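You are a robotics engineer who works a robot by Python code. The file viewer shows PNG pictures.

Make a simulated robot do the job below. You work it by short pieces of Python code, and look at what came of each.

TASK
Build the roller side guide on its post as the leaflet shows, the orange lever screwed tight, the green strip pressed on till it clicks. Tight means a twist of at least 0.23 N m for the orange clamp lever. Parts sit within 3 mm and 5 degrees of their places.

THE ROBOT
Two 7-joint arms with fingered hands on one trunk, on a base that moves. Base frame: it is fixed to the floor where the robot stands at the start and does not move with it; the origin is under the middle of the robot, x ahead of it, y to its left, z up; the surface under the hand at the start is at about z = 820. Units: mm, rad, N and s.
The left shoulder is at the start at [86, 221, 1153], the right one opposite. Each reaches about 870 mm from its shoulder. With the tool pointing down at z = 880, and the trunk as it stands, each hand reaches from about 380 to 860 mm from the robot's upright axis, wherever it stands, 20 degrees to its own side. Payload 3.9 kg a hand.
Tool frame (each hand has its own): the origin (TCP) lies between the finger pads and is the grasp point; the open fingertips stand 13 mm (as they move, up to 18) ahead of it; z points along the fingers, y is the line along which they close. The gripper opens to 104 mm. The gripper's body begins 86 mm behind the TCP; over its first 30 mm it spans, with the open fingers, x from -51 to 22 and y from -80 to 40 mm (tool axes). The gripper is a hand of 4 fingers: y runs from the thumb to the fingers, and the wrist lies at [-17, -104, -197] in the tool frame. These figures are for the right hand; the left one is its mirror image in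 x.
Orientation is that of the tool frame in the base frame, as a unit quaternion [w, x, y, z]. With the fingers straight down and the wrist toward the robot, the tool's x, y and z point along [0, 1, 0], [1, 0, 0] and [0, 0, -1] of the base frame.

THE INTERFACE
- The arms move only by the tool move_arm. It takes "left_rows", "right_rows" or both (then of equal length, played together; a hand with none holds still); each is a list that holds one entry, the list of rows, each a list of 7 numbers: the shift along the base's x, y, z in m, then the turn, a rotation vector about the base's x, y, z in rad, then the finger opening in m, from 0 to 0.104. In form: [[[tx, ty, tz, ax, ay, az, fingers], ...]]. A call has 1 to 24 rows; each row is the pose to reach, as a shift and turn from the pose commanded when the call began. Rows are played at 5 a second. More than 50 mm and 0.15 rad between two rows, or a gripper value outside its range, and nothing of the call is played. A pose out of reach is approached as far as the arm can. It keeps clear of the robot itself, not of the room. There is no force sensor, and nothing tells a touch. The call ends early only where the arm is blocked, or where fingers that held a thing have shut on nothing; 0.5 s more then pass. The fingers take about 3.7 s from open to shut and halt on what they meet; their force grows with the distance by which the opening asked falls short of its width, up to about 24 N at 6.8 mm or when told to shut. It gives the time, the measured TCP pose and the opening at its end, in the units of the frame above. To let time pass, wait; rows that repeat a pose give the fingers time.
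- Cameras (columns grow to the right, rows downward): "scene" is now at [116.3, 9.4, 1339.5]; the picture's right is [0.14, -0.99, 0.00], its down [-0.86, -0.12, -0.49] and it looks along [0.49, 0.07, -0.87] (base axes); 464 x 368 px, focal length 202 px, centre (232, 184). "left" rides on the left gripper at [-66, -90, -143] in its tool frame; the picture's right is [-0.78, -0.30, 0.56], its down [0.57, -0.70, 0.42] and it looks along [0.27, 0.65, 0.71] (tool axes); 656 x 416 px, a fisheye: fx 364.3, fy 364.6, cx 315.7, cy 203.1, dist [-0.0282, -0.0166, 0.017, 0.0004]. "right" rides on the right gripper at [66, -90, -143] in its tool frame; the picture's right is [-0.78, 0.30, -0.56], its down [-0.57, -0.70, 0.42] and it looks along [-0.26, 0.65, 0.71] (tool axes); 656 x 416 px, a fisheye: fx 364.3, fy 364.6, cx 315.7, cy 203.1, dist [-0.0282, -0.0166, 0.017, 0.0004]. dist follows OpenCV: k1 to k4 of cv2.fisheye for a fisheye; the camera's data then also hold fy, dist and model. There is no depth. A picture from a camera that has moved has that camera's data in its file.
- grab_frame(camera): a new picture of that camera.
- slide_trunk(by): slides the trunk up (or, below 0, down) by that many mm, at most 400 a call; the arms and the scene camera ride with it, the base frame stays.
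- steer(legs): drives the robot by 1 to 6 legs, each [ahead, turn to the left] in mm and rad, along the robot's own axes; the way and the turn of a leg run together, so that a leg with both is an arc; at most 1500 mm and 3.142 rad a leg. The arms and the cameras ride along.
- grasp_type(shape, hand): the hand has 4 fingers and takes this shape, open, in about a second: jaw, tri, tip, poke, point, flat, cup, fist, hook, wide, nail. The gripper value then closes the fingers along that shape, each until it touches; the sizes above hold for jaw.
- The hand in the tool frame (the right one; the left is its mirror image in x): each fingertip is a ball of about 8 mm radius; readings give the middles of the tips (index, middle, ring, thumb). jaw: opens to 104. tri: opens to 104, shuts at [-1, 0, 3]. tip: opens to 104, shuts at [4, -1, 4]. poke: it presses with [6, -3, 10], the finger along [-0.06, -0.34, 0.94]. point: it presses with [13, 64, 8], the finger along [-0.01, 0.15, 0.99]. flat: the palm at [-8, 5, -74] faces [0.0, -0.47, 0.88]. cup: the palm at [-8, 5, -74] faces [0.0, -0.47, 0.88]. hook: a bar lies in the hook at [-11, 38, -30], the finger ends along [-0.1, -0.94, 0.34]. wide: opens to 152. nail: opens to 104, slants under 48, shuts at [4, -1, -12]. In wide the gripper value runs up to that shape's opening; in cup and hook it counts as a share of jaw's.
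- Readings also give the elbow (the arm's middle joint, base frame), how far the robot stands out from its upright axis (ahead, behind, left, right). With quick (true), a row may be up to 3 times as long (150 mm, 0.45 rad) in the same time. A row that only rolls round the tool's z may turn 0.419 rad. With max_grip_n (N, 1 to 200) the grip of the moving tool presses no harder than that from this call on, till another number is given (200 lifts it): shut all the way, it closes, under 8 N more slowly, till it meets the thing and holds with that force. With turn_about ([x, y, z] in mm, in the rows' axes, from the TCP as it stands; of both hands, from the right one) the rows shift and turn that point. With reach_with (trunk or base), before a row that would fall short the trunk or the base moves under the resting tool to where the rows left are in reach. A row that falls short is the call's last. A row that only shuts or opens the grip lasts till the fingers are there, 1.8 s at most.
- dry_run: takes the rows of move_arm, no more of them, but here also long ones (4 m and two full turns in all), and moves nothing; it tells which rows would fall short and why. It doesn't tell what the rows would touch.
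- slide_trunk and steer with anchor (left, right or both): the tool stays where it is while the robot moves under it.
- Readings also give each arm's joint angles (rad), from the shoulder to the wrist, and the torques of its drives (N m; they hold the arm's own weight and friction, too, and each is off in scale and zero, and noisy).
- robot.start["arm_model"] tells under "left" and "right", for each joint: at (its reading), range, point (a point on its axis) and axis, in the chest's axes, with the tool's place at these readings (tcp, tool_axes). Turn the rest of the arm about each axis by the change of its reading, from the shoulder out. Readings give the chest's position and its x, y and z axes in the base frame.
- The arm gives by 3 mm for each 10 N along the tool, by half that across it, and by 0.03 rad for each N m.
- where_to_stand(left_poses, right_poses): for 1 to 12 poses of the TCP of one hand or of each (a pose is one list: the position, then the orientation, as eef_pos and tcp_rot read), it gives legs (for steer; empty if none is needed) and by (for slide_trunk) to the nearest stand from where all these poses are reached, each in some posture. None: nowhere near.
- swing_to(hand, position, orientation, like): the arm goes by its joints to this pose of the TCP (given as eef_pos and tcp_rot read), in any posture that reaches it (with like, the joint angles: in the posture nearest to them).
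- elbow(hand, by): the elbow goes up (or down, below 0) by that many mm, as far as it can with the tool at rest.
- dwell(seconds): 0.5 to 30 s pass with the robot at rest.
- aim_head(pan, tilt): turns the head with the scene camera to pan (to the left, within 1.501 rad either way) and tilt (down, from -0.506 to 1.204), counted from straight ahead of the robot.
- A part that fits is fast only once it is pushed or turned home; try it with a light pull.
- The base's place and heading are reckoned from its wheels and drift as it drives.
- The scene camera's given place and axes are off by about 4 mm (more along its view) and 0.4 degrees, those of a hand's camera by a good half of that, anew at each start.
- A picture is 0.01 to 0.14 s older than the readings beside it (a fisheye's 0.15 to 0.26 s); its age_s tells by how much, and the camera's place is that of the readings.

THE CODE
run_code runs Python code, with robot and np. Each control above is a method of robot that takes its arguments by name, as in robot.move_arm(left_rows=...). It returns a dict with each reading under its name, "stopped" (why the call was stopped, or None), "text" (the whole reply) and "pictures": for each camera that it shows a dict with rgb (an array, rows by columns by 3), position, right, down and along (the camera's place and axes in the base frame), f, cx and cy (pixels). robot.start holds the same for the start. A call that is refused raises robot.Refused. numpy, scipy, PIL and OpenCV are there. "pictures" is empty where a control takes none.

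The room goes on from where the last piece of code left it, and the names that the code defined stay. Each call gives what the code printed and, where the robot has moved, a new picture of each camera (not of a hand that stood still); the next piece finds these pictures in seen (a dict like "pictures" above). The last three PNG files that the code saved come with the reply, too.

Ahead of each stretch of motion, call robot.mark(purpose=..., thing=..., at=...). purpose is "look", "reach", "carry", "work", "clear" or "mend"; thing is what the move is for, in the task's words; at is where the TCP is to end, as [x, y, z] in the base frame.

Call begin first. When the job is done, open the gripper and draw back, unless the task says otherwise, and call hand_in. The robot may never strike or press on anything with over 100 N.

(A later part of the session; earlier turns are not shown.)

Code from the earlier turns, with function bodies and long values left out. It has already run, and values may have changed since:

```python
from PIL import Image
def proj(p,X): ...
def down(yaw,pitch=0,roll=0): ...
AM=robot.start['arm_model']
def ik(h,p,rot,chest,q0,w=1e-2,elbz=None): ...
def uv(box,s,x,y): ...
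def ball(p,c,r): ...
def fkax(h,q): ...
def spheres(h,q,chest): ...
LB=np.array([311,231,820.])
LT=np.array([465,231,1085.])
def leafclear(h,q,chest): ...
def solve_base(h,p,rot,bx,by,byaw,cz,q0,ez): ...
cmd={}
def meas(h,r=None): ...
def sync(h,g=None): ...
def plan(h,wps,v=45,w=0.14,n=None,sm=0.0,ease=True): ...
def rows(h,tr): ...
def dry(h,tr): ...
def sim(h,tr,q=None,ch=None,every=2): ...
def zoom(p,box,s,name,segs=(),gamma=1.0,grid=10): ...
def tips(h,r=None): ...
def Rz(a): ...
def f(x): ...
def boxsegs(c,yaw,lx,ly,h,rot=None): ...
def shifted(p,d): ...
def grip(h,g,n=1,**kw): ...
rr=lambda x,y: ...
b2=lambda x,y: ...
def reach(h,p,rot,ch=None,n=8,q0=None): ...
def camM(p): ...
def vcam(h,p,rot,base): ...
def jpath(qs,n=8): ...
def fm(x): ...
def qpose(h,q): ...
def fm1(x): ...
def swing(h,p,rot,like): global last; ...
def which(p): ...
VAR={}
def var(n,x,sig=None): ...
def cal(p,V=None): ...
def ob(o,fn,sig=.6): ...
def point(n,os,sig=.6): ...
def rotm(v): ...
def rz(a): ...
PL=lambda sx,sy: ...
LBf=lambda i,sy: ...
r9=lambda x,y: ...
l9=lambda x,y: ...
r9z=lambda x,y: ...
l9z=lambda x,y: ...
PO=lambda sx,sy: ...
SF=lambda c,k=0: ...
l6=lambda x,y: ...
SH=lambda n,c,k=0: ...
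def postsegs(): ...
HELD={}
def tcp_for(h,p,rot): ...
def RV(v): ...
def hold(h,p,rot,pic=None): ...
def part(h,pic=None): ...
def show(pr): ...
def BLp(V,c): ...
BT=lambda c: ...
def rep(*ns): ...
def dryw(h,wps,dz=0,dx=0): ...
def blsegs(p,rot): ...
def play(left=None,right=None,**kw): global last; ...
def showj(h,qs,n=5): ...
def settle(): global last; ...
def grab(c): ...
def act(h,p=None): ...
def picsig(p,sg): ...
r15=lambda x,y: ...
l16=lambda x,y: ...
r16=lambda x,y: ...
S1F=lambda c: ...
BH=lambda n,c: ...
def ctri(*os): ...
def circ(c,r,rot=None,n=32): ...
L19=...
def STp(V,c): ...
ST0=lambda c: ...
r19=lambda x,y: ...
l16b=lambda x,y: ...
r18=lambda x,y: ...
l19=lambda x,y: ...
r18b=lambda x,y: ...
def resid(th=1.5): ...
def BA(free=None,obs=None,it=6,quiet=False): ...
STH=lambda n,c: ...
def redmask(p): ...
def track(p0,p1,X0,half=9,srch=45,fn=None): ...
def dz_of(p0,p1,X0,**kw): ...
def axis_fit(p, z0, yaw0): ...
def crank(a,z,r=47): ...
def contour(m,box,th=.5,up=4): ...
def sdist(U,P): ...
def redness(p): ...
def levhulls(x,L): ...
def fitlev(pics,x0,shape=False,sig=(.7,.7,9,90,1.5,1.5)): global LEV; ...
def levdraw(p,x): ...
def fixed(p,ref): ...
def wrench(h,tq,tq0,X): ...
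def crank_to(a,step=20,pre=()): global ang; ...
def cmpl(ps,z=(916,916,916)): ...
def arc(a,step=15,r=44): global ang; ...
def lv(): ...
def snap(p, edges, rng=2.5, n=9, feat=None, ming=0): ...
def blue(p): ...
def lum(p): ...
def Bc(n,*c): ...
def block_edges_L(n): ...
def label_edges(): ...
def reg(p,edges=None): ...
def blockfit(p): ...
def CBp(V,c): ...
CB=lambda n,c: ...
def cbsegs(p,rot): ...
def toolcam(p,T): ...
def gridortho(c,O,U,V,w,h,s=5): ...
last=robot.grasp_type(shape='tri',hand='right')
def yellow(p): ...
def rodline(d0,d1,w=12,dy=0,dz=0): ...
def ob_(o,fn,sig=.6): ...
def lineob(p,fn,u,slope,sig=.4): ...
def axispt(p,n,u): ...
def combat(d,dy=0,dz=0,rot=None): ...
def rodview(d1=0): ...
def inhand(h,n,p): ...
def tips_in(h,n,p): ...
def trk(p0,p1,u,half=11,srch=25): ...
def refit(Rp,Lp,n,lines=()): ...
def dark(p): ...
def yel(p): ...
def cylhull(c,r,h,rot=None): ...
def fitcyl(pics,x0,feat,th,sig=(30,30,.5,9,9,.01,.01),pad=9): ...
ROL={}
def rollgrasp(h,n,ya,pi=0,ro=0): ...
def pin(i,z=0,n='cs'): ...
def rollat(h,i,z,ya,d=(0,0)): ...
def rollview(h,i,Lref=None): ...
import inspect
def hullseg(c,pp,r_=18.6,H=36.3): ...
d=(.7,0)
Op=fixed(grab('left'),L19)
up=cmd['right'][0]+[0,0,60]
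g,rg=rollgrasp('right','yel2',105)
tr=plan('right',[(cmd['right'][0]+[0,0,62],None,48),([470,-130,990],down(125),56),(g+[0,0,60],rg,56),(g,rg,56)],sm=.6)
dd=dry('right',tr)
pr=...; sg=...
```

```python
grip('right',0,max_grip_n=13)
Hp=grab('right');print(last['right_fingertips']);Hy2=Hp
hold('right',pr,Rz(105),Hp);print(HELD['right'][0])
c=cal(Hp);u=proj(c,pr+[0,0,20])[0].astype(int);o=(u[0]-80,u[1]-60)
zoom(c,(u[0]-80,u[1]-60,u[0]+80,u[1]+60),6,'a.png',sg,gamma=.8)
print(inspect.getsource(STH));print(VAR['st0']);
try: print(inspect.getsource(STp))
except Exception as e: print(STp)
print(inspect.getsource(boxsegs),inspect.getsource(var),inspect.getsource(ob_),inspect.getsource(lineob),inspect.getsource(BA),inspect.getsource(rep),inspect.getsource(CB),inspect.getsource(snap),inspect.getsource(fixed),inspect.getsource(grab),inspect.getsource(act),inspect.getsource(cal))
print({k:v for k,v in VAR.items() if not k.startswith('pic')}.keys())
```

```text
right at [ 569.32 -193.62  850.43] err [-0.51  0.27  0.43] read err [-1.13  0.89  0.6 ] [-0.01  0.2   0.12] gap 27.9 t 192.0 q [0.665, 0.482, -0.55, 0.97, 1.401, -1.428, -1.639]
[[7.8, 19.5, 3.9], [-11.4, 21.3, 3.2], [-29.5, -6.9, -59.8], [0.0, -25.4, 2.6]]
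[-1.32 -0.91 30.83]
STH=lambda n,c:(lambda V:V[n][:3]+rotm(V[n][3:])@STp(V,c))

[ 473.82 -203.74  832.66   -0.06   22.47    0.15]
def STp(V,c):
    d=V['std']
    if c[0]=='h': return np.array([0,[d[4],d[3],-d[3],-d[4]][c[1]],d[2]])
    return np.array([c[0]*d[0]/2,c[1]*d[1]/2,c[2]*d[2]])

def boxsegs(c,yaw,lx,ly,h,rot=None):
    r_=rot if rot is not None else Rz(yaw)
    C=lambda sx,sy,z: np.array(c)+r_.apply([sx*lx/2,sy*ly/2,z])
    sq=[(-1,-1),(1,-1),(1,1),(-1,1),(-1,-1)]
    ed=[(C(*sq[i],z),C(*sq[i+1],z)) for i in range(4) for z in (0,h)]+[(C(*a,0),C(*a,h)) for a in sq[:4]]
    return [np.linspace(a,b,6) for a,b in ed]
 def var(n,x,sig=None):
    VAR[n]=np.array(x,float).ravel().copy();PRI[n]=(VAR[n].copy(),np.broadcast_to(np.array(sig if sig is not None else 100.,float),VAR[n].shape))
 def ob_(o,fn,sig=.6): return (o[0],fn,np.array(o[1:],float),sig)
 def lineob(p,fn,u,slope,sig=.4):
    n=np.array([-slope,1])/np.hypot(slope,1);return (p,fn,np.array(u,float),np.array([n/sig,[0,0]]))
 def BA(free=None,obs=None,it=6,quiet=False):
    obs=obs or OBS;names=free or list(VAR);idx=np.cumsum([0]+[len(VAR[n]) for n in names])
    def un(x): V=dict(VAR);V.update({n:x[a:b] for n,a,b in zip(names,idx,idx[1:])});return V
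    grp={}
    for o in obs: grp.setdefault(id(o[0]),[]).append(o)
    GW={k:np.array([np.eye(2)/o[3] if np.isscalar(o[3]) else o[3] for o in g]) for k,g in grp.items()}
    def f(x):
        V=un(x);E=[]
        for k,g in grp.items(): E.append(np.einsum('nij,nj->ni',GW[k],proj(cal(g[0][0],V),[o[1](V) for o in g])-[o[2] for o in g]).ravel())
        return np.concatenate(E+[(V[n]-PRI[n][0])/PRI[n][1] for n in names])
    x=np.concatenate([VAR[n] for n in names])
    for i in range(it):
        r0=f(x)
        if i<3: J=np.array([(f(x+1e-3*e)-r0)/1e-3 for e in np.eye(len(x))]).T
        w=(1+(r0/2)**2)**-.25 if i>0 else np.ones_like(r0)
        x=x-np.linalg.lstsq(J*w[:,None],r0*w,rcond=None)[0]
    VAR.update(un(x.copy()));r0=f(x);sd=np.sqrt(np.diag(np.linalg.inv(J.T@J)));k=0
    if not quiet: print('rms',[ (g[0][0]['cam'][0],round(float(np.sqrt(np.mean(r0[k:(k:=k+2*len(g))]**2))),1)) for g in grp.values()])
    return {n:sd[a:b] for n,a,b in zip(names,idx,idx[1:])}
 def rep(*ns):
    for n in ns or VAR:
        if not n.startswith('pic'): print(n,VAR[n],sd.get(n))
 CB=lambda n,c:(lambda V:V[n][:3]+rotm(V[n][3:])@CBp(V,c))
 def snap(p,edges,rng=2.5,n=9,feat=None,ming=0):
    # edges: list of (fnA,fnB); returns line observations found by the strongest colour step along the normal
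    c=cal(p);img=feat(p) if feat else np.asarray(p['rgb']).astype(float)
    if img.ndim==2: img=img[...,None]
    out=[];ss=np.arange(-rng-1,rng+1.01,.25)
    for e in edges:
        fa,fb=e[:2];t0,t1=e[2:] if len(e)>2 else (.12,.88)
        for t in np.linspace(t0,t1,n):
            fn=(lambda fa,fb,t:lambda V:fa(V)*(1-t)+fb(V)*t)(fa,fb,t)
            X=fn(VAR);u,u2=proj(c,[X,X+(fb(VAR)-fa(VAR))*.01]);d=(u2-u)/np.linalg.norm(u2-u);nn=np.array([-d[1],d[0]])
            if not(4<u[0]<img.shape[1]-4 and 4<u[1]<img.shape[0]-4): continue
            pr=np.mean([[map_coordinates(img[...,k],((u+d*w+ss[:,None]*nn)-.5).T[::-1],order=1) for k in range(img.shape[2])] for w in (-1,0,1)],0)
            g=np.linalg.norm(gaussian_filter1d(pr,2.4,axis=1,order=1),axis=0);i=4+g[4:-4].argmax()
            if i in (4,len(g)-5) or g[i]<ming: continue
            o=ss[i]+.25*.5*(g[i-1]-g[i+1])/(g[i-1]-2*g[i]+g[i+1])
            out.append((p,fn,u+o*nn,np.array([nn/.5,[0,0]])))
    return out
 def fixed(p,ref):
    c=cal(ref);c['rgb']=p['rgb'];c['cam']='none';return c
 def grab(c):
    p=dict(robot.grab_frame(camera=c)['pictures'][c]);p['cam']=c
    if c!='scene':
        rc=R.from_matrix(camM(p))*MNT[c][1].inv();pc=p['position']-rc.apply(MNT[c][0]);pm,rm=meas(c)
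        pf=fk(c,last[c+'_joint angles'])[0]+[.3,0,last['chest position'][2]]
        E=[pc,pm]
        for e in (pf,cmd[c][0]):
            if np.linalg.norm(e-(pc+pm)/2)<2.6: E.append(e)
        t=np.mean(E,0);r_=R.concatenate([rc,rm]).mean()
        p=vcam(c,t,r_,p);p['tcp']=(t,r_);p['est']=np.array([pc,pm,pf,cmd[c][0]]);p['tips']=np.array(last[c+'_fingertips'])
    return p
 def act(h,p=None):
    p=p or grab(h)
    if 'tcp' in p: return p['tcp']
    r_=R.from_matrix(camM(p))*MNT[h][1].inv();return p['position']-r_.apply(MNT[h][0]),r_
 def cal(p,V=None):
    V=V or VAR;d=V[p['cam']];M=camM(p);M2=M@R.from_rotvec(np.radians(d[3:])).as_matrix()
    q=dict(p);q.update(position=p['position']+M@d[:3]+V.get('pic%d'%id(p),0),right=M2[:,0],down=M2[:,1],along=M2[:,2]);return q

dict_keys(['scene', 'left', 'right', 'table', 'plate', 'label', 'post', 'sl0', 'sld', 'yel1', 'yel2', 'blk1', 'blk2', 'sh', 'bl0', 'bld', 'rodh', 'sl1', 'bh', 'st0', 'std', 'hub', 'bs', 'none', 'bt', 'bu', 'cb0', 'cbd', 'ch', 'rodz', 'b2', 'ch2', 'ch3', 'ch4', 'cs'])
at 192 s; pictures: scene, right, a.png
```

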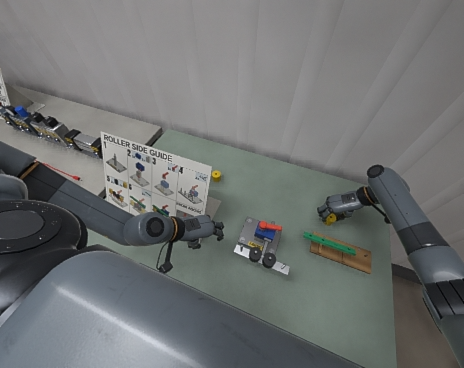

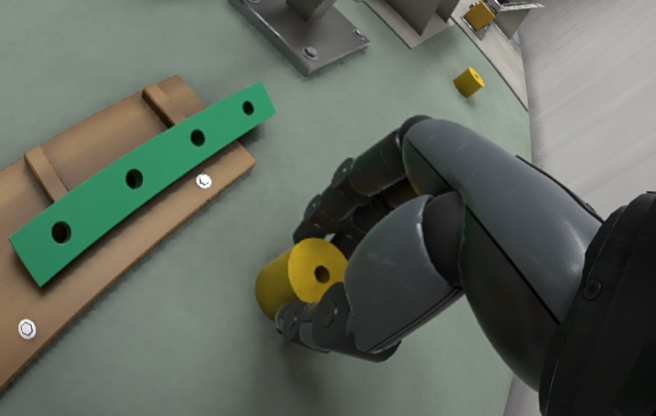

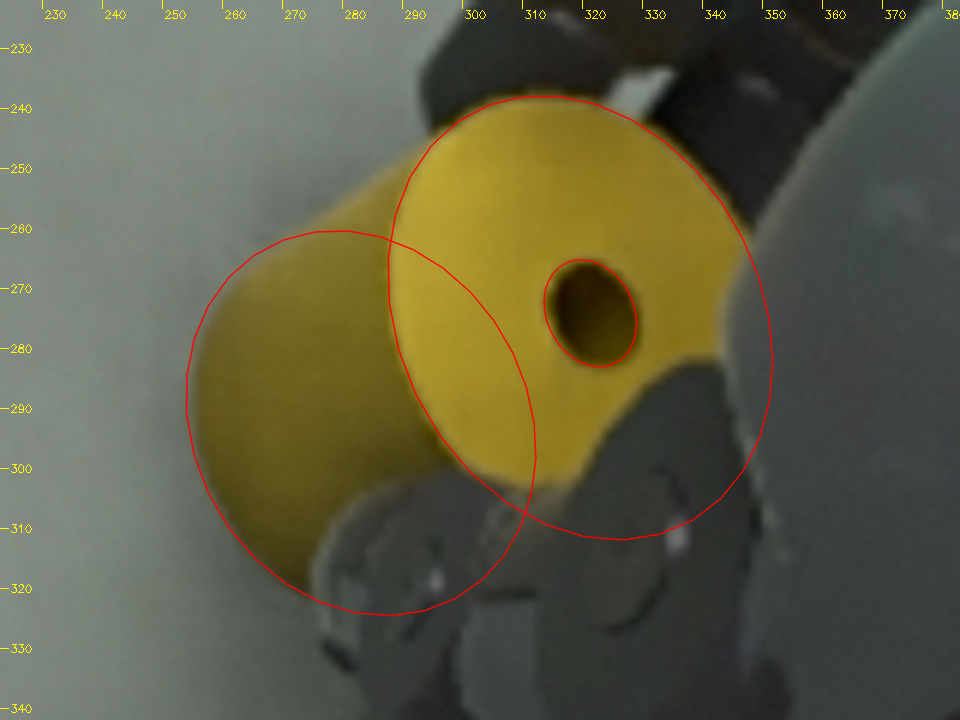

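```python
YA=185;p1,r1=rollat('right',3,55,YA,(.6,0));print(p1)
tr=plan('right',[(cmd['right'][0]+[-5,2,40],None),([470,-150,985],down(135)),(p1+[22,-14,22],down(180)),(p1,r1)],sm=.9)
print(len(tr),[np.round(t[0]).tolist() for t in tr]);dd=dry('right',tr);print(dd[:100])
if dd.startswith('every'):
    robot.mark(purpose='carry',thing='yellow roller',at=rollat('right',3,0.3,YA)[0].tolist())
    if play(right=tr): Hp,Op=rollview('right',3)
```

```text
[311.48 -62.62 984.94]
13 [[563.0, -191.0, 870.0], [548.0, -184.0, 901.0], [526.0, -175.0, 928.0], [503.0, -164.0, 951.0], [479.0, -154.0, 971.0], [456.0, -142.0, 984.0], [433.0, -130.0, 991.0], [410.0, -118.0, 995.0], [387.0, -105.0, 998.0], [364.0, -93.0, 1001.0], [340.0, -80.0, 999.0], [320.0, -68.0, 990.0], [311.0, -63.0, 985.0]]
every row is in reach
right fingertips at the last pose, as now bent (base frame): [[293.0, -73.0, 9
right at [313.12 -63.67 986.14] err [ 1.63 -1.05  1.2 ] read err [ 0.82 -0.98  0.56] [0.16 0.22 0.05] gap 27.1 t 195.1 q [0.829, 0.745, -1.154, 2.131, 1.674, -1.749, -1.707]
(array([314.89, -62.36, 955.5 ]), array([   1.33,    0.16, -175.04])) off [ 2.67 -1.01  0.01] [[7.8, 19.5, 3.9], [-9.7, 20.2, 3.0], [-29.6, -5.4, -64.8], [0.4, -24.6, 3.3]] [12.62, 2.49, 6.89, 3.83, 0.01, -0.23, -0.02]
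at 196 s; pictures: scene, right, a.png
```

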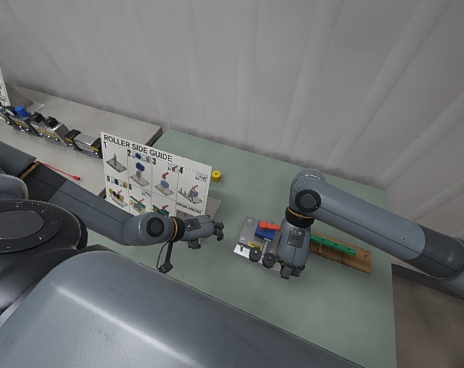

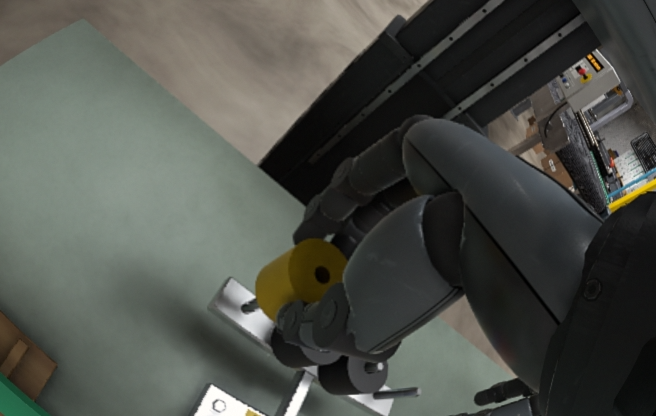

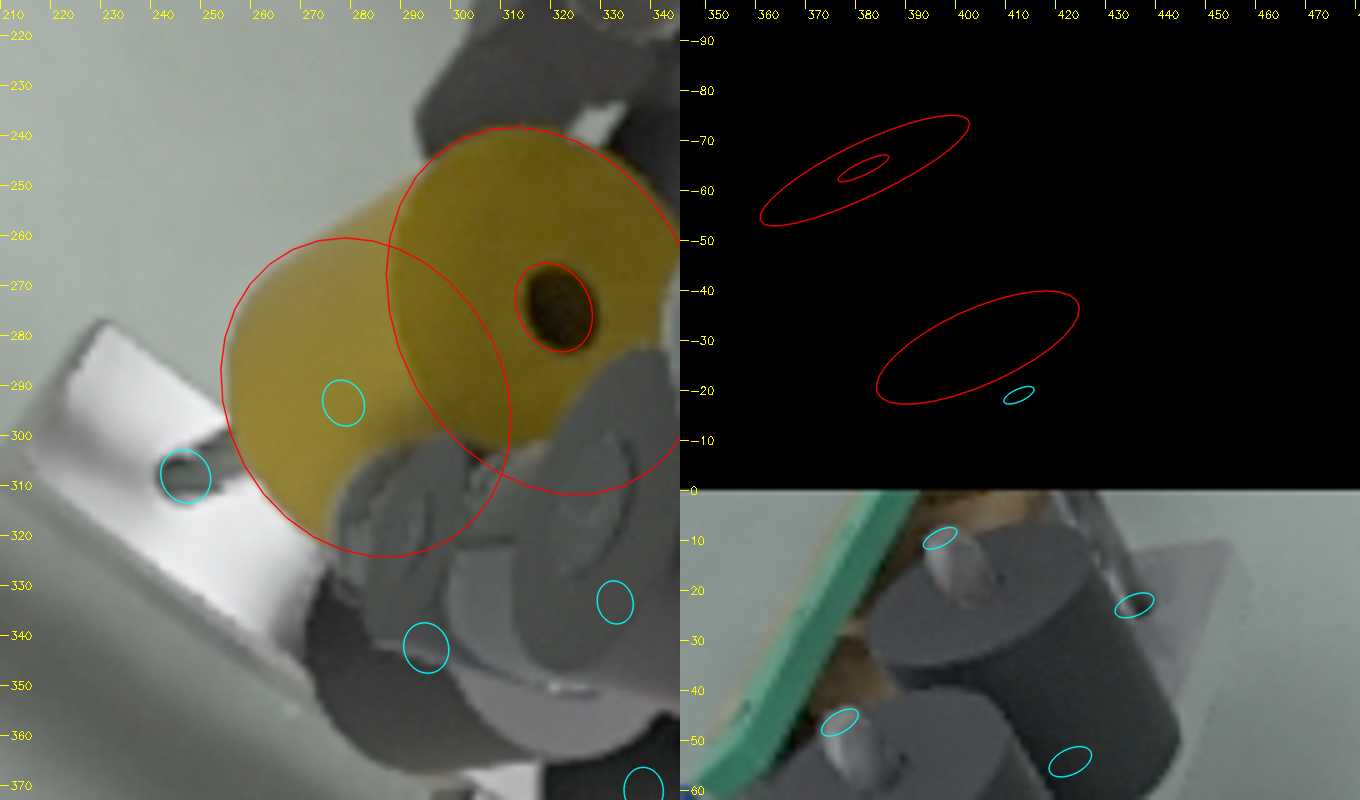

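```python
HELD['right']=(HELD['right'][0]+[-.1,0,-.6],HELD['right'][1])
d=(-.3,.3)
play(right=[(*rollat('right',3,z,YA,d),0) for z in (51,48)]);Hp,Op=rollview('right',3);print(Hp['est'])
```

```text
right at [311.85 -62.18 976.84] err [ 1.11  0.25 -0.51] read err [ 1.06  0.33 -1.04] [ 0.09  0.33 -0.16] gap 27.2 t 196.5 q [0.82, 0.735, -1.169, 2.115, 1.653, -1.74, -1.716]
(array([312.63, -60.98, 947.05]), array([   1.24,   -0.1 , -175.11])) off [0.24 0.37 0.01] [[7.8, 19.5, 3.9], [-11.2, 19.8, 3.8], [-29.6, -5.4, -64.8], [1.3, -24.7, 2.8]] [12.89, 2.27, 6.76, 3.99, 0.01, -0.25, -0.03]
[[312.37 -62.73 977.97]
 [311.   -61.8  977.  ]
 [311.61 -62.47 976.78]
 [310.74 -62.43 977.34]]
at 197 s; pictures: scene, right, a.png
```

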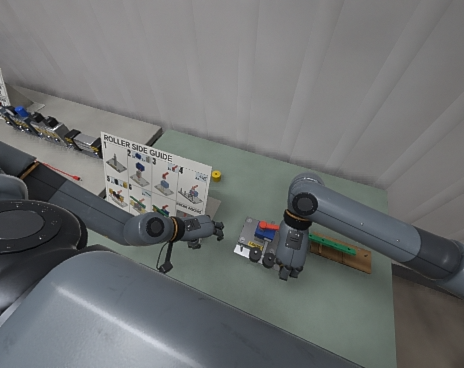

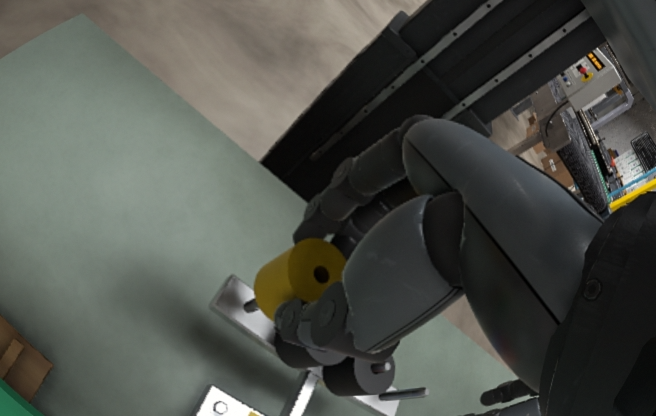

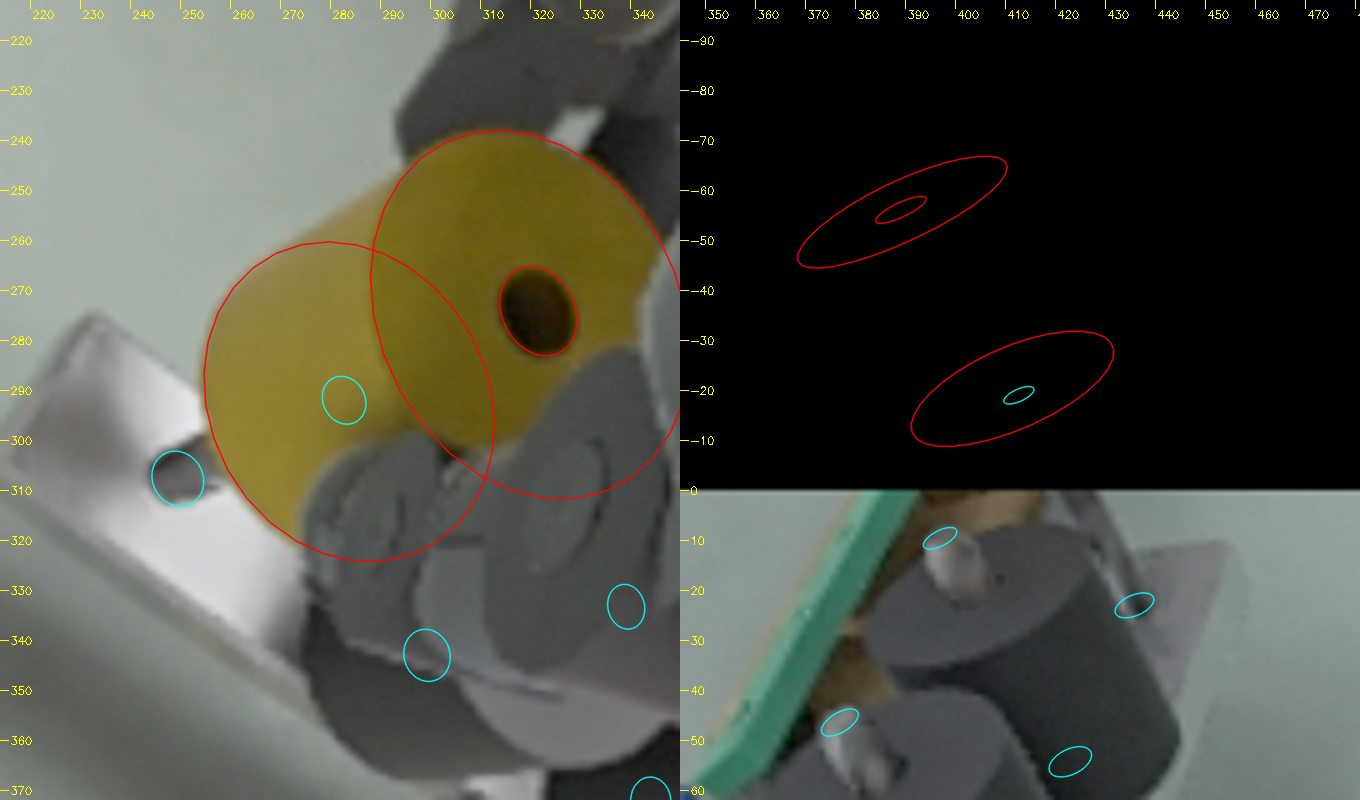

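```python
d=(0,0)
play(right=[(*rollat('right',3,z,YA,d),0) for z in (45,41,38)]);print(last['right_joint torques'],last['right_fingertips'])
Hp,Op=rollview('right',3)
```

```text
right at [311.54 -62.44 967.09] err [ 0.31  0.29 -0.25] read err [-0.13  0.44 -1.25] [ 0.06  0.32 -0.08] gap 26.6 t 197.8 q [0.81, 0.73, -1.185, 2.1, 1.63, -1.728, -1.731]
[12.76, 1.55, 6.8, 4.11, -0.06, -0.19, 0.01] [[7.8, 19.5, 3.9], [-11.2, 19.8, 3.8], [-29.6, -5.4, -64.8], [-0.5, -24.8, 2.5]]
(array([312.71, -61.  , 936.97]), array([   1.2 ,    0.  , -175.09])) off [0.13 0.35 0.01] [[7.8, 19.5, 3.9], [-11.2, 19.8, 3.8], [-29.6, -5.4, -64.8], [-0.5, -24.8, 2.5]] [13.19, 1.91, 6.87, 4.12, -0.05, -0.2, -0.03]
at 198 s; pictures: scene, right, a.png
```

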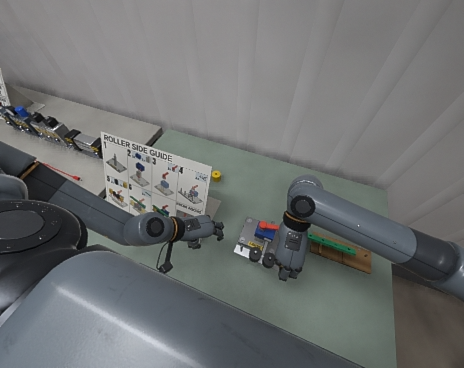

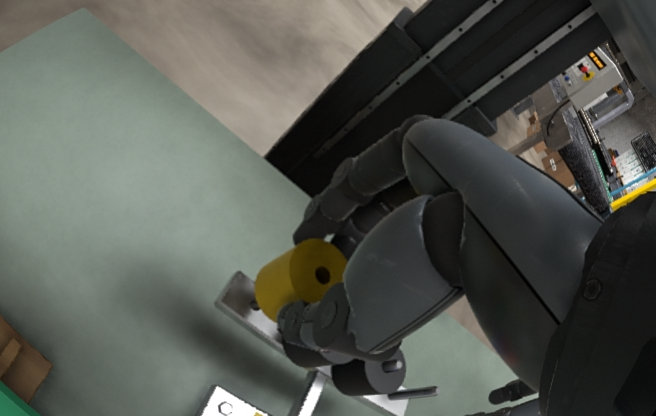

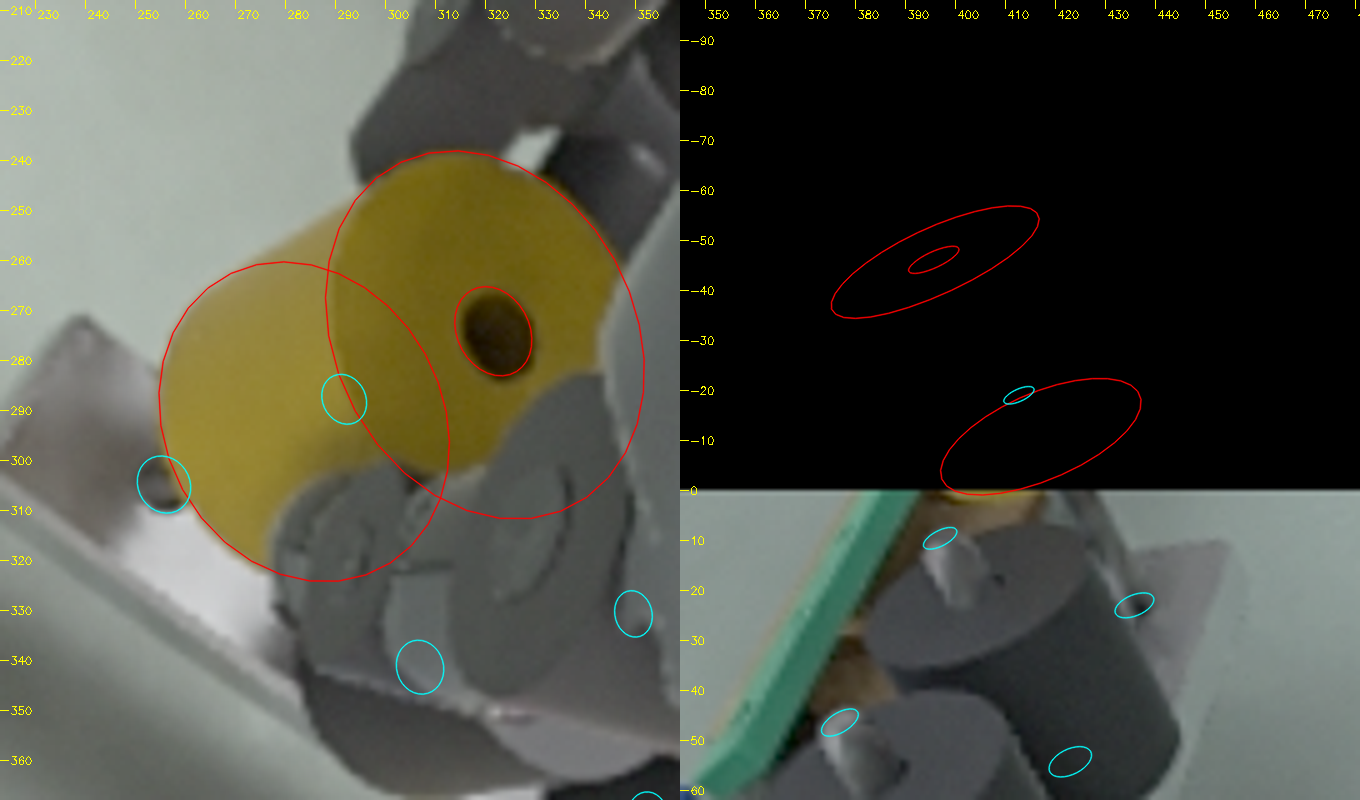

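```python
d=(.3,0)
if play(right=[(*rollat('right',3,z,YA,d),0) for z in (29,18,8,3,0.8)]):
    print(last['right_joint torques'],last['right_fingertips'])
    if abs(act('right')[0][2]-cmd['right'][0][2])<1.5:
        robot.mark(purpose='clear',thing='yellow roller',at=cmd['right'][0].tolist());grip('right',48)
Op=fixed(grab('left'),L19)
sg=[circ(pin(k,z),18.6) for k in (1,2,3) for z in (0,36.3)]+[(circ(pin(k,z),r_),(0,255,255)) for k in range(4) for z,r_ in ((0,3.8),(45.8,2.8))]
zoom(Op,(300,0,470,150),6,'a.png',sg,gamma=.6)
Image.fromarray(Op['rgb']).save('b.png')
print(last['text'])
```

```text
right at [312.6  -62.8  929.75] err [ 0.35 -0.03 -0.41] read err [ 0.46 -0.34 -0.55] [ 0.06  0.29 -0.12] gap 26.7 t 199.6 q [0.777, 0.696, -1.243, 2.021, 1.555, -1.686, -1.791]
[12.49, 1.36, 6.46, 4.62, -0.11, -0.28, -0.01] [[7.8, 19.5, 3.9], [-11.2, 19.8, 3.8], [-29.6, -5.4, -64.8], [0.5, -24.8, 2.7]]
right at [312.4  -62.58 929.81] err [ 0.16  0.18 -0.34] read err [ 0.46 -0.24 -0.05] [ 0.13  0.23 -0.11] gap 47.1 t 201.1 q [0.777, 0.696, -1.243, 2.023, 1.555, -1.686, -1.789]
time_s: 201.1
left_eef_pos: [299.3, 175.8, 925.1]
left_tcp_rot: [0.047, 0.912, 0.408, 0.021]
left_finger_gap: 49.5
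left_shape: tri
left_fingertips: [[-9.8, 33.9, 4.2], [10.7, 33.3, 3.7], [29.6, -6.9, -53.6], [-0.1, -33.5, 3.4]]
left_joint angles: [0.935, 1.576, -2.149, 2.279, -0.991, -0.447, 2.047]
left_joint torques: [4.94, 8.15, 3.76, 5.18, -0.71, -0.36, -0.19]
left_elbow: [165.9, 500.1, 1359.0]
right_eef_pos: [312.7, -63.0, 930.1]
right_tcp_rot: [-0.004, 0.737, -0.675, 0.006]
right_finger_gap: 47.1
right_shape: tri
right_fingertips: [[9.6, 32.1, 4.1], [-10.7, 31.0, 3.9], [-30.1, -6.9, -54.7], [-1.0, -33.3, 3.7]]
right_joint angles: [0.777, 0.696, -1.243, 2.023, 1.555, -1.686, -1.789]
right_joint torques: [12.61, 1.52, 6.4, 4.47, -0.01, -0.3, -0.03]
right_elbow: [288.7, -360.3, 1192.0]
right joints allow a turn about the tool's z of: [3.84, -2.793]
trunk travel left (down, up): [-798.0, 142.0]
robot x, y, heading: [0.6, -1.5, -0.004]
stands out: [462.0, 235.0, 577.0, 422.0]
chest position: [-0.3, -0.1, 1344.8]
chest axes: [[1.0, 0.0, -0.0001], [0.0, 1.0, -0.0001], [0.0001, 0.0001, 1.0]]
head pan, tilt: [0.38, 0.951]
at 201 s; pictures: scene, right, a.png, b.png
```

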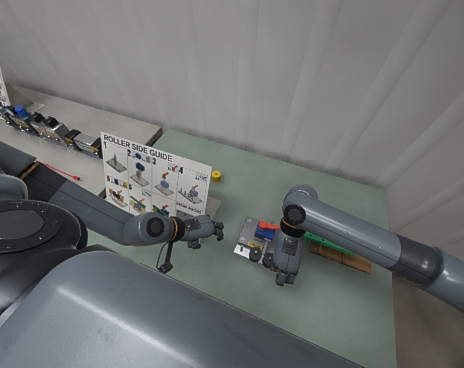

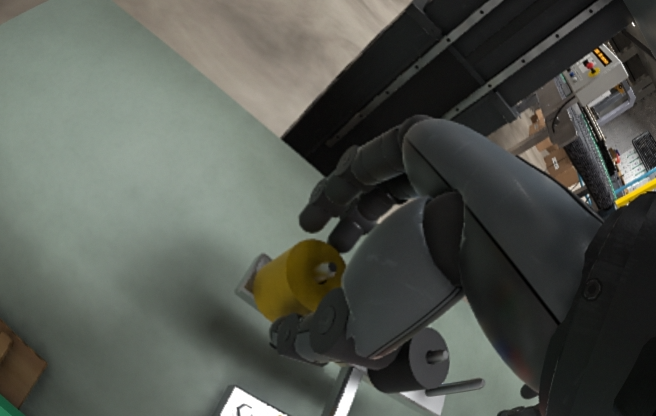

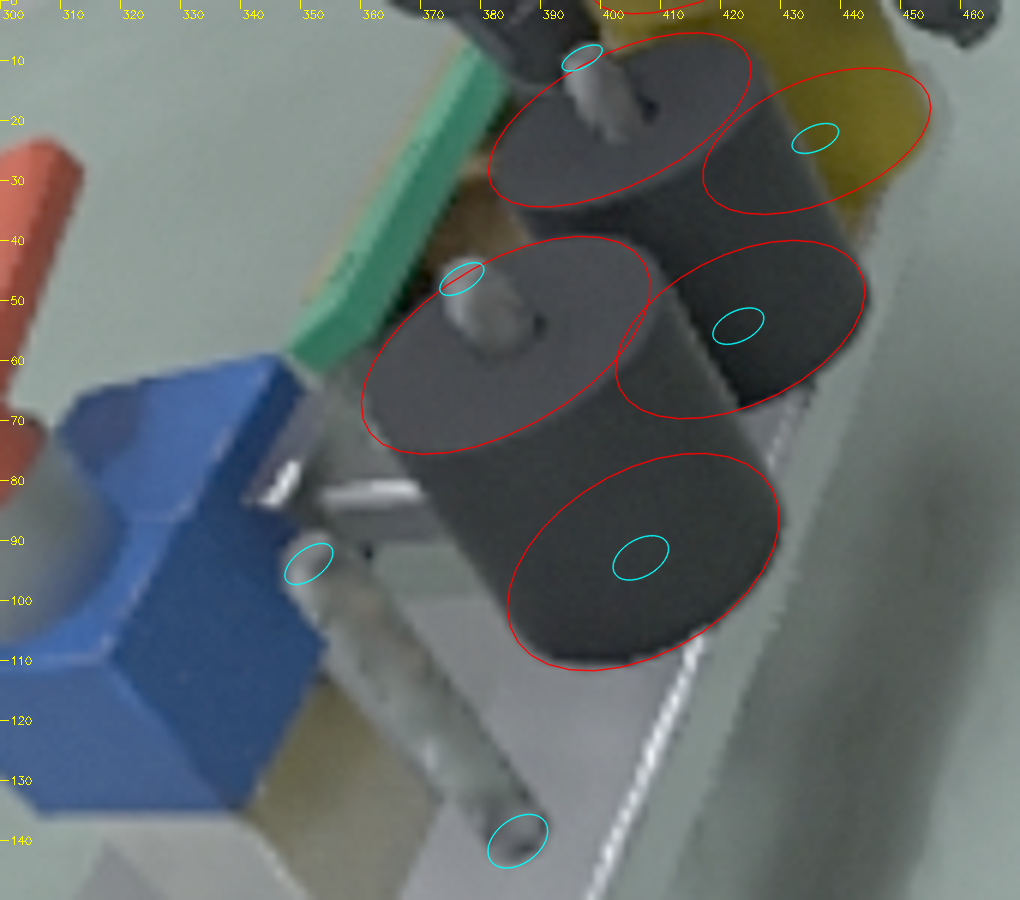

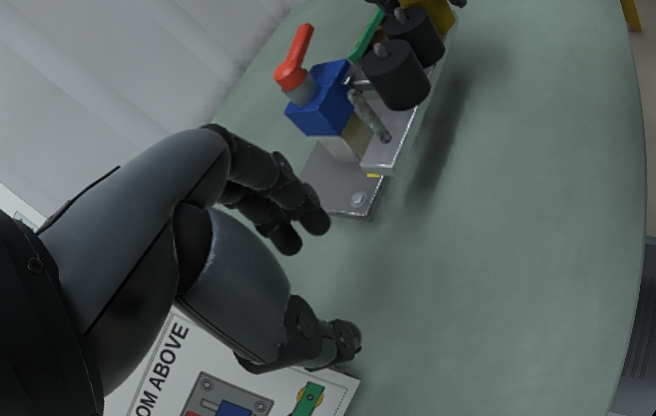

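```python
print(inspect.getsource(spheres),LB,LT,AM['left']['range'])
ch=last['chest position'];ql=np.array(last['left_joint angles'])
for ya in (-120,-100,-80,-60,-40,-20,0,20,40,60,80):
    out=[]
    for pi_ in (0,10):
        g,rg=rollgrasp('left','yel1',ya,pi_)
        q=ql.copy()
        for t in np.linspace(0,1,8):
            q,e,pts=ik('left',cmd['left'][0]*(1-t)+g*t,down(-42*(1-t)+ya*t,-6*(1-t)+pi_*t),ch,q,w=.05)
        out.append((round(e,1),leafclear('left',q,ch),pts[3].round().tolist(),q.round(2).tolist()))
    print(ya,*out,sep='\n   ')
```

```text
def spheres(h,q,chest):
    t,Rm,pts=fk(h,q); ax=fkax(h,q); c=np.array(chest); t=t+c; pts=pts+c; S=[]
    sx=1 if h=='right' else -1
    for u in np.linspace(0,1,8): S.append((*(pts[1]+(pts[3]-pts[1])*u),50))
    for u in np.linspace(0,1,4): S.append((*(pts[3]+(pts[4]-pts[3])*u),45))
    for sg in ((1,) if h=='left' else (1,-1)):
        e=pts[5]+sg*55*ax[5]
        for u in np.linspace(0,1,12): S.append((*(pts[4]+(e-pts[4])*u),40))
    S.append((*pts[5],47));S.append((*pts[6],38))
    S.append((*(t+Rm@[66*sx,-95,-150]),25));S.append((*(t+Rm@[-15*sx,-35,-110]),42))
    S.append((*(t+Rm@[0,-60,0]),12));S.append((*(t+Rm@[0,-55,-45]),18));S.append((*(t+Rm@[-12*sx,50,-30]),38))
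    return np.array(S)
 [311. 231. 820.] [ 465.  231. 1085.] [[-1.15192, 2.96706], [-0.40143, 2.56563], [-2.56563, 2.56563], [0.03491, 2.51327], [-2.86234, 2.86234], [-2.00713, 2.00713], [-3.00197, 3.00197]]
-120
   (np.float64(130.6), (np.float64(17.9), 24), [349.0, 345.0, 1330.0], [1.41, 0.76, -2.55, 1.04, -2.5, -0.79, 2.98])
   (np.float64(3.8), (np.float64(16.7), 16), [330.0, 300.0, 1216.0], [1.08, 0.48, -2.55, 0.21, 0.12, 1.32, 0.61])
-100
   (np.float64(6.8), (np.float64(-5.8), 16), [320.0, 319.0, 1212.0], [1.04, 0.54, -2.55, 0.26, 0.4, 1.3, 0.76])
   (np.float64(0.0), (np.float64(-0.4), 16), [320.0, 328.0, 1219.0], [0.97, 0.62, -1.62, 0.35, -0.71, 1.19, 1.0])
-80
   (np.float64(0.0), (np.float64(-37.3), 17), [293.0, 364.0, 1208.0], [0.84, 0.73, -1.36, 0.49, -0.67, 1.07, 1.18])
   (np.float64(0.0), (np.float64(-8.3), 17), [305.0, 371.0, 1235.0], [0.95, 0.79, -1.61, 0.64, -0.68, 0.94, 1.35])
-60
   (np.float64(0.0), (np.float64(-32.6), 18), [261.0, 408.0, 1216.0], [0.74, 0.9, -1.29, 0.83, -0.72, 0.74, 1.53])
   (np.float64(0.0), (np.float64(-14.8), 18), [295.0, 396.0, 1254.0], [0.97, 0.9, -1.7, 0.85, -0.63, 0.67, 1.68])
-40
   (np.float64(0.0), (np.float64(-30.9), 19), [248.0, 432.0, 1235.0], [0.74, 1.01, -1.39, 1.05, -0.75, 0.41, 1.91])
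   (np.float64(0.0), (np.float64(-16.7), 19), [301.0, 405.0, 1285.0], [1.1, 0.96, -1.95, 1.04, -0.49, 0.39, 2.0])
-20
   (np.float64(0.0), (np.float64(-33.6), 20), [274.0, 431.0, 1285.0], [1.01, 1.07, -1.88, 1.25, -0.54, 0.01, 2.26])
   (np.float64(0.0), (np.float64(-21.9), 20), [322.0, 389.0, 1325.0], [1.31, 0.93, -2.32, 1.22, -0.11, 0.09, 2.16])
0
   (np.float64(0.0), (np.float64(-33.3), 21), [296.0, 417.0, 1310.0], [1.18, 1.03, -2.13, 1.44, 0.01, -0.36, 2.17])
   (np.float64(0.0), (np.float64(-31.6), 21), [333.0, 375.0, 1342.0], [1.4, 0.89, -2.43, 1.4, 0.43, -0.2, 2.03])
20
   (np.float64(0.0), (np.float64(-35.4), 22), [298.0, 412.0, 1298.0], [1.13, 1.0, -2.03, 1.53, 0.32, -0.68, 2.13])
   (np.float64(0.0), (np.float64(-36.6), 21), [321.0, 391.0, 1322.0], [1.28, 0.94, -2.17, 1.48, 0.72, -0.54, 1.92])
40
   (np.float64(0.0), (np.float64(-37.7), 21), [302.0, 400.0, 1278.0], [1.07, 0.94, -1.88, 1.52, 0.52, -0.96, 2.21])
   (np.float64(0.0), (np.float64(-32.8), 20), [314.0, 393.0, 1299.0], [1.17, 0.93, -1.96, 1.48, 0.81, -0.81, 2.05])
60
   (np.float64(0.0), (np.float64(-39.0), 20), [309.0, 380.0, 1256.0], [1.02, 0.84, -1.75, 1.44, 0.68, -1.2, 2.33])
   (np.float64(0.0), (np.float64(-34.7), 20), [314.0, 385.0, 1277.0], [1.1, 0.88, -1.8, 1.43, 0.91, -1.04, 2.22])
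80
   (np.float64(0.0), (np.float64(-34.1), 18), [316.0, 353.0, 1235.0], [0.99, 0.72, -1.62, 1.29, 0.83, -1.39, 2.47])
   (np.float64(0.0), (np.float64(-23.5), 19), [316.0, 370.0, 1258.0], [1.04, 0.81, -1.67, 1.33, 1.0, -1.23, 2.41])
at 201 s; pictures: none, as the robot has not moved
```

```python
qr=np.array(last['right_joint angles']);res=[]
for cz in (1285,1245,1205,1165):
  for ya in (45,60,75,90,105):
    for ro in (0,-15,15,-28,28):
      for pi_ in (0,-8):
        g,rg=rollgrasp('right','yel1',ya,pi_,ro)
        q,e,pts=ik('right',g,rg,[0,0,cz],[1.2,-.2,-.9,.6,.5,-1,0],w=.05)
        if e<1: res.append((cz,ya,ro,pi_,float(leafclear('right',q,[0,0,cz])[0]),leafclear('right',q,[0,0,cz])[1],pts[3].round().tolist(),pts[5].round().tolist(),q.round(2).tolist()))
for r_ in res: print(*r_)
```

```text
1285 75 -28 -8 7.8 35 [266.0, -55.0, 1136.0] [488.0, 186.0, 1014.0] [1.01, -0.38, -1.32, 0.41, 0.33, -0.31, 0.16]
1285 90 -28 -8 14.9 35 [280.0, -63.0, 1144.0] [518.0, 161.0, 1014.0] [1.04, -0.35, -1.08, 0.48, 0.97, -0.36, -0.81]
1245 45 0 -8 5.3 35 [279.0, -58.0, 1108.0] [517.0, 186.0, 1030.0] [1.04, -0.37, -0.98, 0.54, 0.42, -0.6, 0.43]
1245 45 -15 -8 -14.0 35 [279.0, -47.0, 1121.0] [480.0, 223.0, 1027.0] [1.16, -0.38, -1.43, 0.49, 0.38, -0.65, 0.81]
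1245 45 15 -8 41.5 34 [289.0, -53.0, 1129.0] [554.0, 151.0, 1019.0] [1.12, -0.38, -0.75, 0.41, 0.87, -0.56, 0.01]
1245 60 0 -8 23.0 34 [289.0, -46.0, 1138.0] [546.0, 169.0, 1030.0] [1.18, -0.38, -0.94, 0.39, 0.97, -0.56, -0.19]
1245 60 -15 -8 -5.0 35 [275.0, -61.0, 1100.0] [501.0, 195.0, 1027.0] [1.01, -0.36, -1.03, 0.58, 0.32, -0.59, 0.21]
1245 60 -28 -8 -14.5 35 [272.0, -59.0, 1098.0] [465.0, 218.0, 1014.0] [1.03, -0.36, -1.29, 0.55, 0.06, -0.61, 0.55]
1245 75 -15 -8 12.5 35 [287.0, -67.0, 1108.0] [529.0, 173.0, 1027.0] [1.05, -0.33, -0.94, 0.6, 0.72, -0.58, -0.36]
1245 75 -28 0 -16.0 35 [276.0, -51.0, 1112.0] [494.0, 210.0, 1031.0] [1.08, -0.38, -1.15, 0.53, 0.43, -0.6, -0.08]
1245 75 -28 -8 0.4 35 [276.0, -82.0, 1081.0] [488.0, 186.0, 1014.0] [0.93, -0.29, -1.1, 0.71, 0.23, -0.52, 0.0]
1245 90 -28 0 -1.0 35 [289.0, -67.0, 1111.0] [518.0, 186.0, 1031.0] [1.07, -0.32, -1.06, 0.62, 0.74, -0.59, -0.61]
1245 90 -28 -8 20.7 35 [295.0, -98.0, 1091.0] [518.0, 161.0, 1014.0] [0.99, -0.21, -1.09, 0.77, 0.76, -0.49, -0.57]
1245 105 -28 0 21.8 34 [293.0, -48.0, 1141.0] [548.0, 169.0, 1031.0] [1.19, -0.37, -0.88, 0.42, 1.18, -0.65, -1.28]
1245 105 -28 -8 47.4 35 [295.0, -71.0, 1116.0] [554.0, 145.0, 1014.0] [1.07, -0.32, -0.73, 0.55, 1.15, -0.66, -1.38]
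1205 45 0 0 -1.4 34 [293.0, -39.0, 1114.0] [536.0, 205.0, 1047.0] [1.27, -0.38, -1.07, 0.45, 0.78, -0.76, 0.36]
1205 45 0 -8 4.2 35 [282.0, -71.0, 1059.0] [517.0, 186.0, 1030.0] [0.99, -0.33, -0.86, 0.73, 0.32, -0.76, 0.39]
1205 45 -15 0 -24.2 34 [295.0, -30.0, 1137.0] [499.0, 242.0, 1044.0] [1.47, -0.38, -1.75, 0.5, 1.08, -0.72, 0.69]
1205 45 -15 -8 -21.0 34 [278.0, -58.0, 1067.0] [480.0, 223.0, 1027.0] [1.05, -0.36, -1.07, 0.66, 0.13, -0.81, 0.61]
1205 45 15 -8 43.3 35 [292.0, -77.0, 1065.0] [554.0, 151.0, 1019.0] [1.02, -0.31, -0.7, 0.7, 0.66, -0.73, 0.15]
1205 45 -28 -8 -32.9 34 [286.0, -41.0, 1100.0] [451.0, 255.0, 1014.0] [1.27, -0.38, -1.59, 0.57, 0.38, -0.86, 0.9]
1205 45 28 -8 75.5 38 [306.0, -66.0, 1099.0] [585.0, 124.0, 999.0] [1.16, -0.32, -0.53, 0.45, 1.09, -0.71, -0.18]
1205 60 0 -8 25.3 35 [295.0, -72.0, 1075.0] [547.0, 169.0, 1030.0] [1.07, -0.31, -0.8, 0.68, 0.69, -0.74, -0.08]
1205 60 -15 0 -16.2 34 [288.0, -44.0, 1100.0] [515.0, 218.0, 1044.0] [1.2, -0.38, -1.06, 0.54, 0.58, -0.78, 0.13]
1205 60 -15 -8 -5.7 35 [285.0, -77.0, 1056.0] [501.0, 195.0, 1027.0] [0.99, -0.3, -0.98, 0.77, 0.3, -0.73, 0.19]
1205 60 -28 0 -30.9 34 [284.0, -46.0, 1090.0] [477.0, 240.0, 1031.0] [1.19, -0.38, -1.27, 0.58, 0.37, -0.8, 0.34]
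1205 60 -28 -8 -17.3 35 [289.0, -78.0, 1060.0] [465.0, 218.0, 1014.0] [1.04, -0.28, -1.24, 0.77, 0.11, -0.75, 0.48]
1205 75 -15 0 -1.2 34 [294.0, -49.0, 1102.0] [536.0, 199.0, 1044.0] [1.2, -0.36, -0.93, 0.54, 0.76, -0.76, -0.33]
1205 75 -15 -8 14.5 35 [297.0, -87.0, 1063.0] [529.0, 173.0, 1027.0] [1.03, -0.25, -0.93, 0.79, 0.65, -0.7, -0.27]
1205 75 -28 0 -16.3 35 [290.0, -71.0, 1068.0] [494.0, 210.0, 1031.0] [1.06, -0.3, -1.08, 0.74, 0.39, -0.75, -0.09]
1205 75 -28 -8 -0.4 35 [287.0, -98.0, 1043.0] [488.0, 186.0, 1014.0] [0.95, -0.22, -1.08, 0.88, 0.26, -0.65, -0.01]
1205 90 -15 -8 38.5 35 [303.0, -71.0, 1088.0] [562.0, 159.0, 1027.0] [1.12, -0.3, -0.75, 0.63, 1.0, -0.76, -0.85]
1205 90 -28 0 1.1 35 [302.0, -88.0, 1070.0] [518.0, 186.0, 1031.0] [1.07, -0.23, -1.04, 0.81, 0.69, -0.71, -0.53]
1205 90 -28 -8 23.1 35 [304.0, -114.0, 1053.0] [518.0, 161.0, 1014.0] [1.0, -0.15, -1.07, 0.93, 0.71, -0.59, -0.49]
1205 105 -28 0 23.0 35 [305.0, -80.0, 1081.0] [548.0, 169.0, 1031.0] [1.1, -0.26, -0.87, 0.73, 0.98, -0.78, -1.08]
1205 105 -28 -8 47.4 35 [304.0, -97.0, 1064.0] [554.0, 145.0, 1014.0] [1.02, -0.22, -0.81, 0.8, 1.06, -0.74, -1.17]
1165 45 0 0 -0.3 34 [296.0, -50.0, 1064.0] [536.0, 205.0, 1047.0] [1.2, -0.36, -0.81, 0.62, 0.53, -0.93, 0.33]
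1165 45 0 -8 4.2 35 [290.0, -79.0, 1021.0] [517.0, 186.0, 1030.0] [1.0, -0.3, -0.83, 0.86, 0.33, -0.88, 0.39]
1165 45 -15 0 -26.2 33 [292.0, -39.0, 1074.0] [499.0, 242.0, 1044.0] [1.28, -0.38, -1.11, 0.59, 0.48, -0.95, 0.5]
1165 45 -15 -8 -21.3 34 [288.0, -67.0, 1030.0] [480.0, 223.0, 1027.0] [1.06, -0.32, -1.02, 0.8, 0.15, -0.93, 0.56]
1165 45 15 0 38.9 34 [305.0, -56.0, 1071.0] [572.0, 169.0, 1036.0] [1.22, -0.34, -0.65, 0.56, 0.77, -0.89, 0.17]
1165 45 15 -8 44.1 35 [296.0, -87.0, 1023.0] [554.0, 151.0, 1019.0] [1.01, -0.27, -0.68, 0.84, 0.62, -0.84, 0.21]
1165 45 -28 0 -35.8 33 [297.0, -22.0, 1122.0] [468.0, 272.0, 1031.0] [1.6, -0.38, -1.85, 0.61, 1.03, -0.87, 0.8]
1165 45 -28 -8 -33.8 34 [284.0, -48.0, 1046.0] [451.0, 255.0, 1014.0] [1.16, -0.37, -1.22, 0.68, 0.09, -0.98, 0.7]
1165 45 28 -8 75.5 38 [305.0, -85.0, 1036.0] [585.0, 124.0, 999.0] [1.06, -0.27, -0.54, 0.72, 0.92, -0.83, 0.01]
1165 60 0 0 15.6 34 [301.0, -43.0, 1086.0] [560.0, 192.0, 1047.0] [1.3, -0.37, -0.75, 0.5, 0.81, -0.89, -0.1]
1165 60 0 -8 26.2 35 [302.0, -83.0, 1035.0] [547.0, 169.0, 1030.0] [1.07, -0.26, -0.78, 0.82, 0.65, -0.85, -0.03]
1165 60 -15 0 -14.9 34 [296.0, -55.0, 1057.0] [515.0, 218.0, 1044.0] [1.18, -0.34, -0.94, 0.69, 0.48, -0.91, 0.11]
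1165 60 -15 -8 -6.1 35 [293.0, -85.0, 1020.0] [501.0, 195.0, 1027.0] [1.01, -0.26, -0.94, 0.9, 0.32, -0.85, 0.18]
1165 60 15 -8 69.8 38 [312.0, -62.0, 1078.0] [592.0, 144.0, 1019.0] [1.24, -0.32, -0.56, 0.5, 1.04, -0.85, -0.32]
1165 60 -28 0 -30.8 34 [290.0, -54.0, 1048.0] [477.0, 240.0, 1031.0] [1.15, -0.35, -1.09, 0.72, 0.27, -0.93, 0.25]
1165 60 -28 -8 -19.7 35 [298.0, -87.0, 1024.0] [465.0, 218.0, 1014.0] [1.06, -0.24, -1.16, 0.9, 0.13, -0.86, 0.41]
1165 75 0 -8 50.0 34 [310.0, -64.0, 1072.0] [580.0, 159.0, 1030.0] [1.22, -0.31, -0.64, 0.59, 0.99, -0.87, -0.53]
1165 75 -15 0 1.8 34 [304.0, -64.0, 1059.0] [536.0, 199.0, 1044.0] [1.18, -0.31, -0.87, 0.72, 0.69, -0.89, -0.28]
1165 75 -15 -8 15.6 35 [305.0, -97.0, 1027.0] [529.0, 173.0, 1027.0] [1.05, -0.21, -0.9, 0.92, 0.64, -0.8, -0.23]
1165 75 -28 0 -16.5 35 [301.0, -81.0, 1034.0] [494.0, 210.0, 1031.0] [1.09, -0.26, -1.04, 0.87, 0.41, -0.86, -0.1]
1165 75 -28 -8 -1.0 35 [298.0, -106.0, 1009.0] [488.0, 186.0, 1014.0] [0.98, -0.18, -1.05, 1.0, 0.3, -0.75, -0.03]
1165 90 -15 0 19.2 34 [307.0, -54.0, 1079.0] [562.0, 186.0, 1044.0] [1.26, -0.33, -0.76, 0.59, 0.94, -0.91, -0.74]
1165 90 -15 -8 39.2 35 [311.0, -87.0, 1045.0] [562.0, 159.0, 1027.0] [1.11, -0.24, -0.77, 0.8, 0.95, -0.85, -0.74]
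1165 90 -28 0 2.2 35 [312.0, -98.0, 1036.0] [518.0, 186.0, 1031.0] [1.09, -0.19, -1.01, 0.93, 0.68, -0.81, -0.49]
1165 90 -28 -8 24.3 35 [313.0, -123.0, 1019.0] [518.0, 161.0, 1014.0] [1.02, -0.11, -1.02, 1.04, 0.69, -0.69, -0.46]
1165 105 -28 0 24.3 35 [314.0, -94.0, 1044.0] [548.0, 169.0, 1031.0] [1.12, -0.2, -0.87, 0.87, 0.95, -0.86, -0.98]
1165 105 -28 -8 48.5 35 [313.0, -111.0, 1027.0] [554.0, 145.0, 1014.0] [1.04, -0.16, -0.82, 0.94, 1.03, -0.8, -1.05]
at 201 s; pictures: none, as the robot has not moved
```

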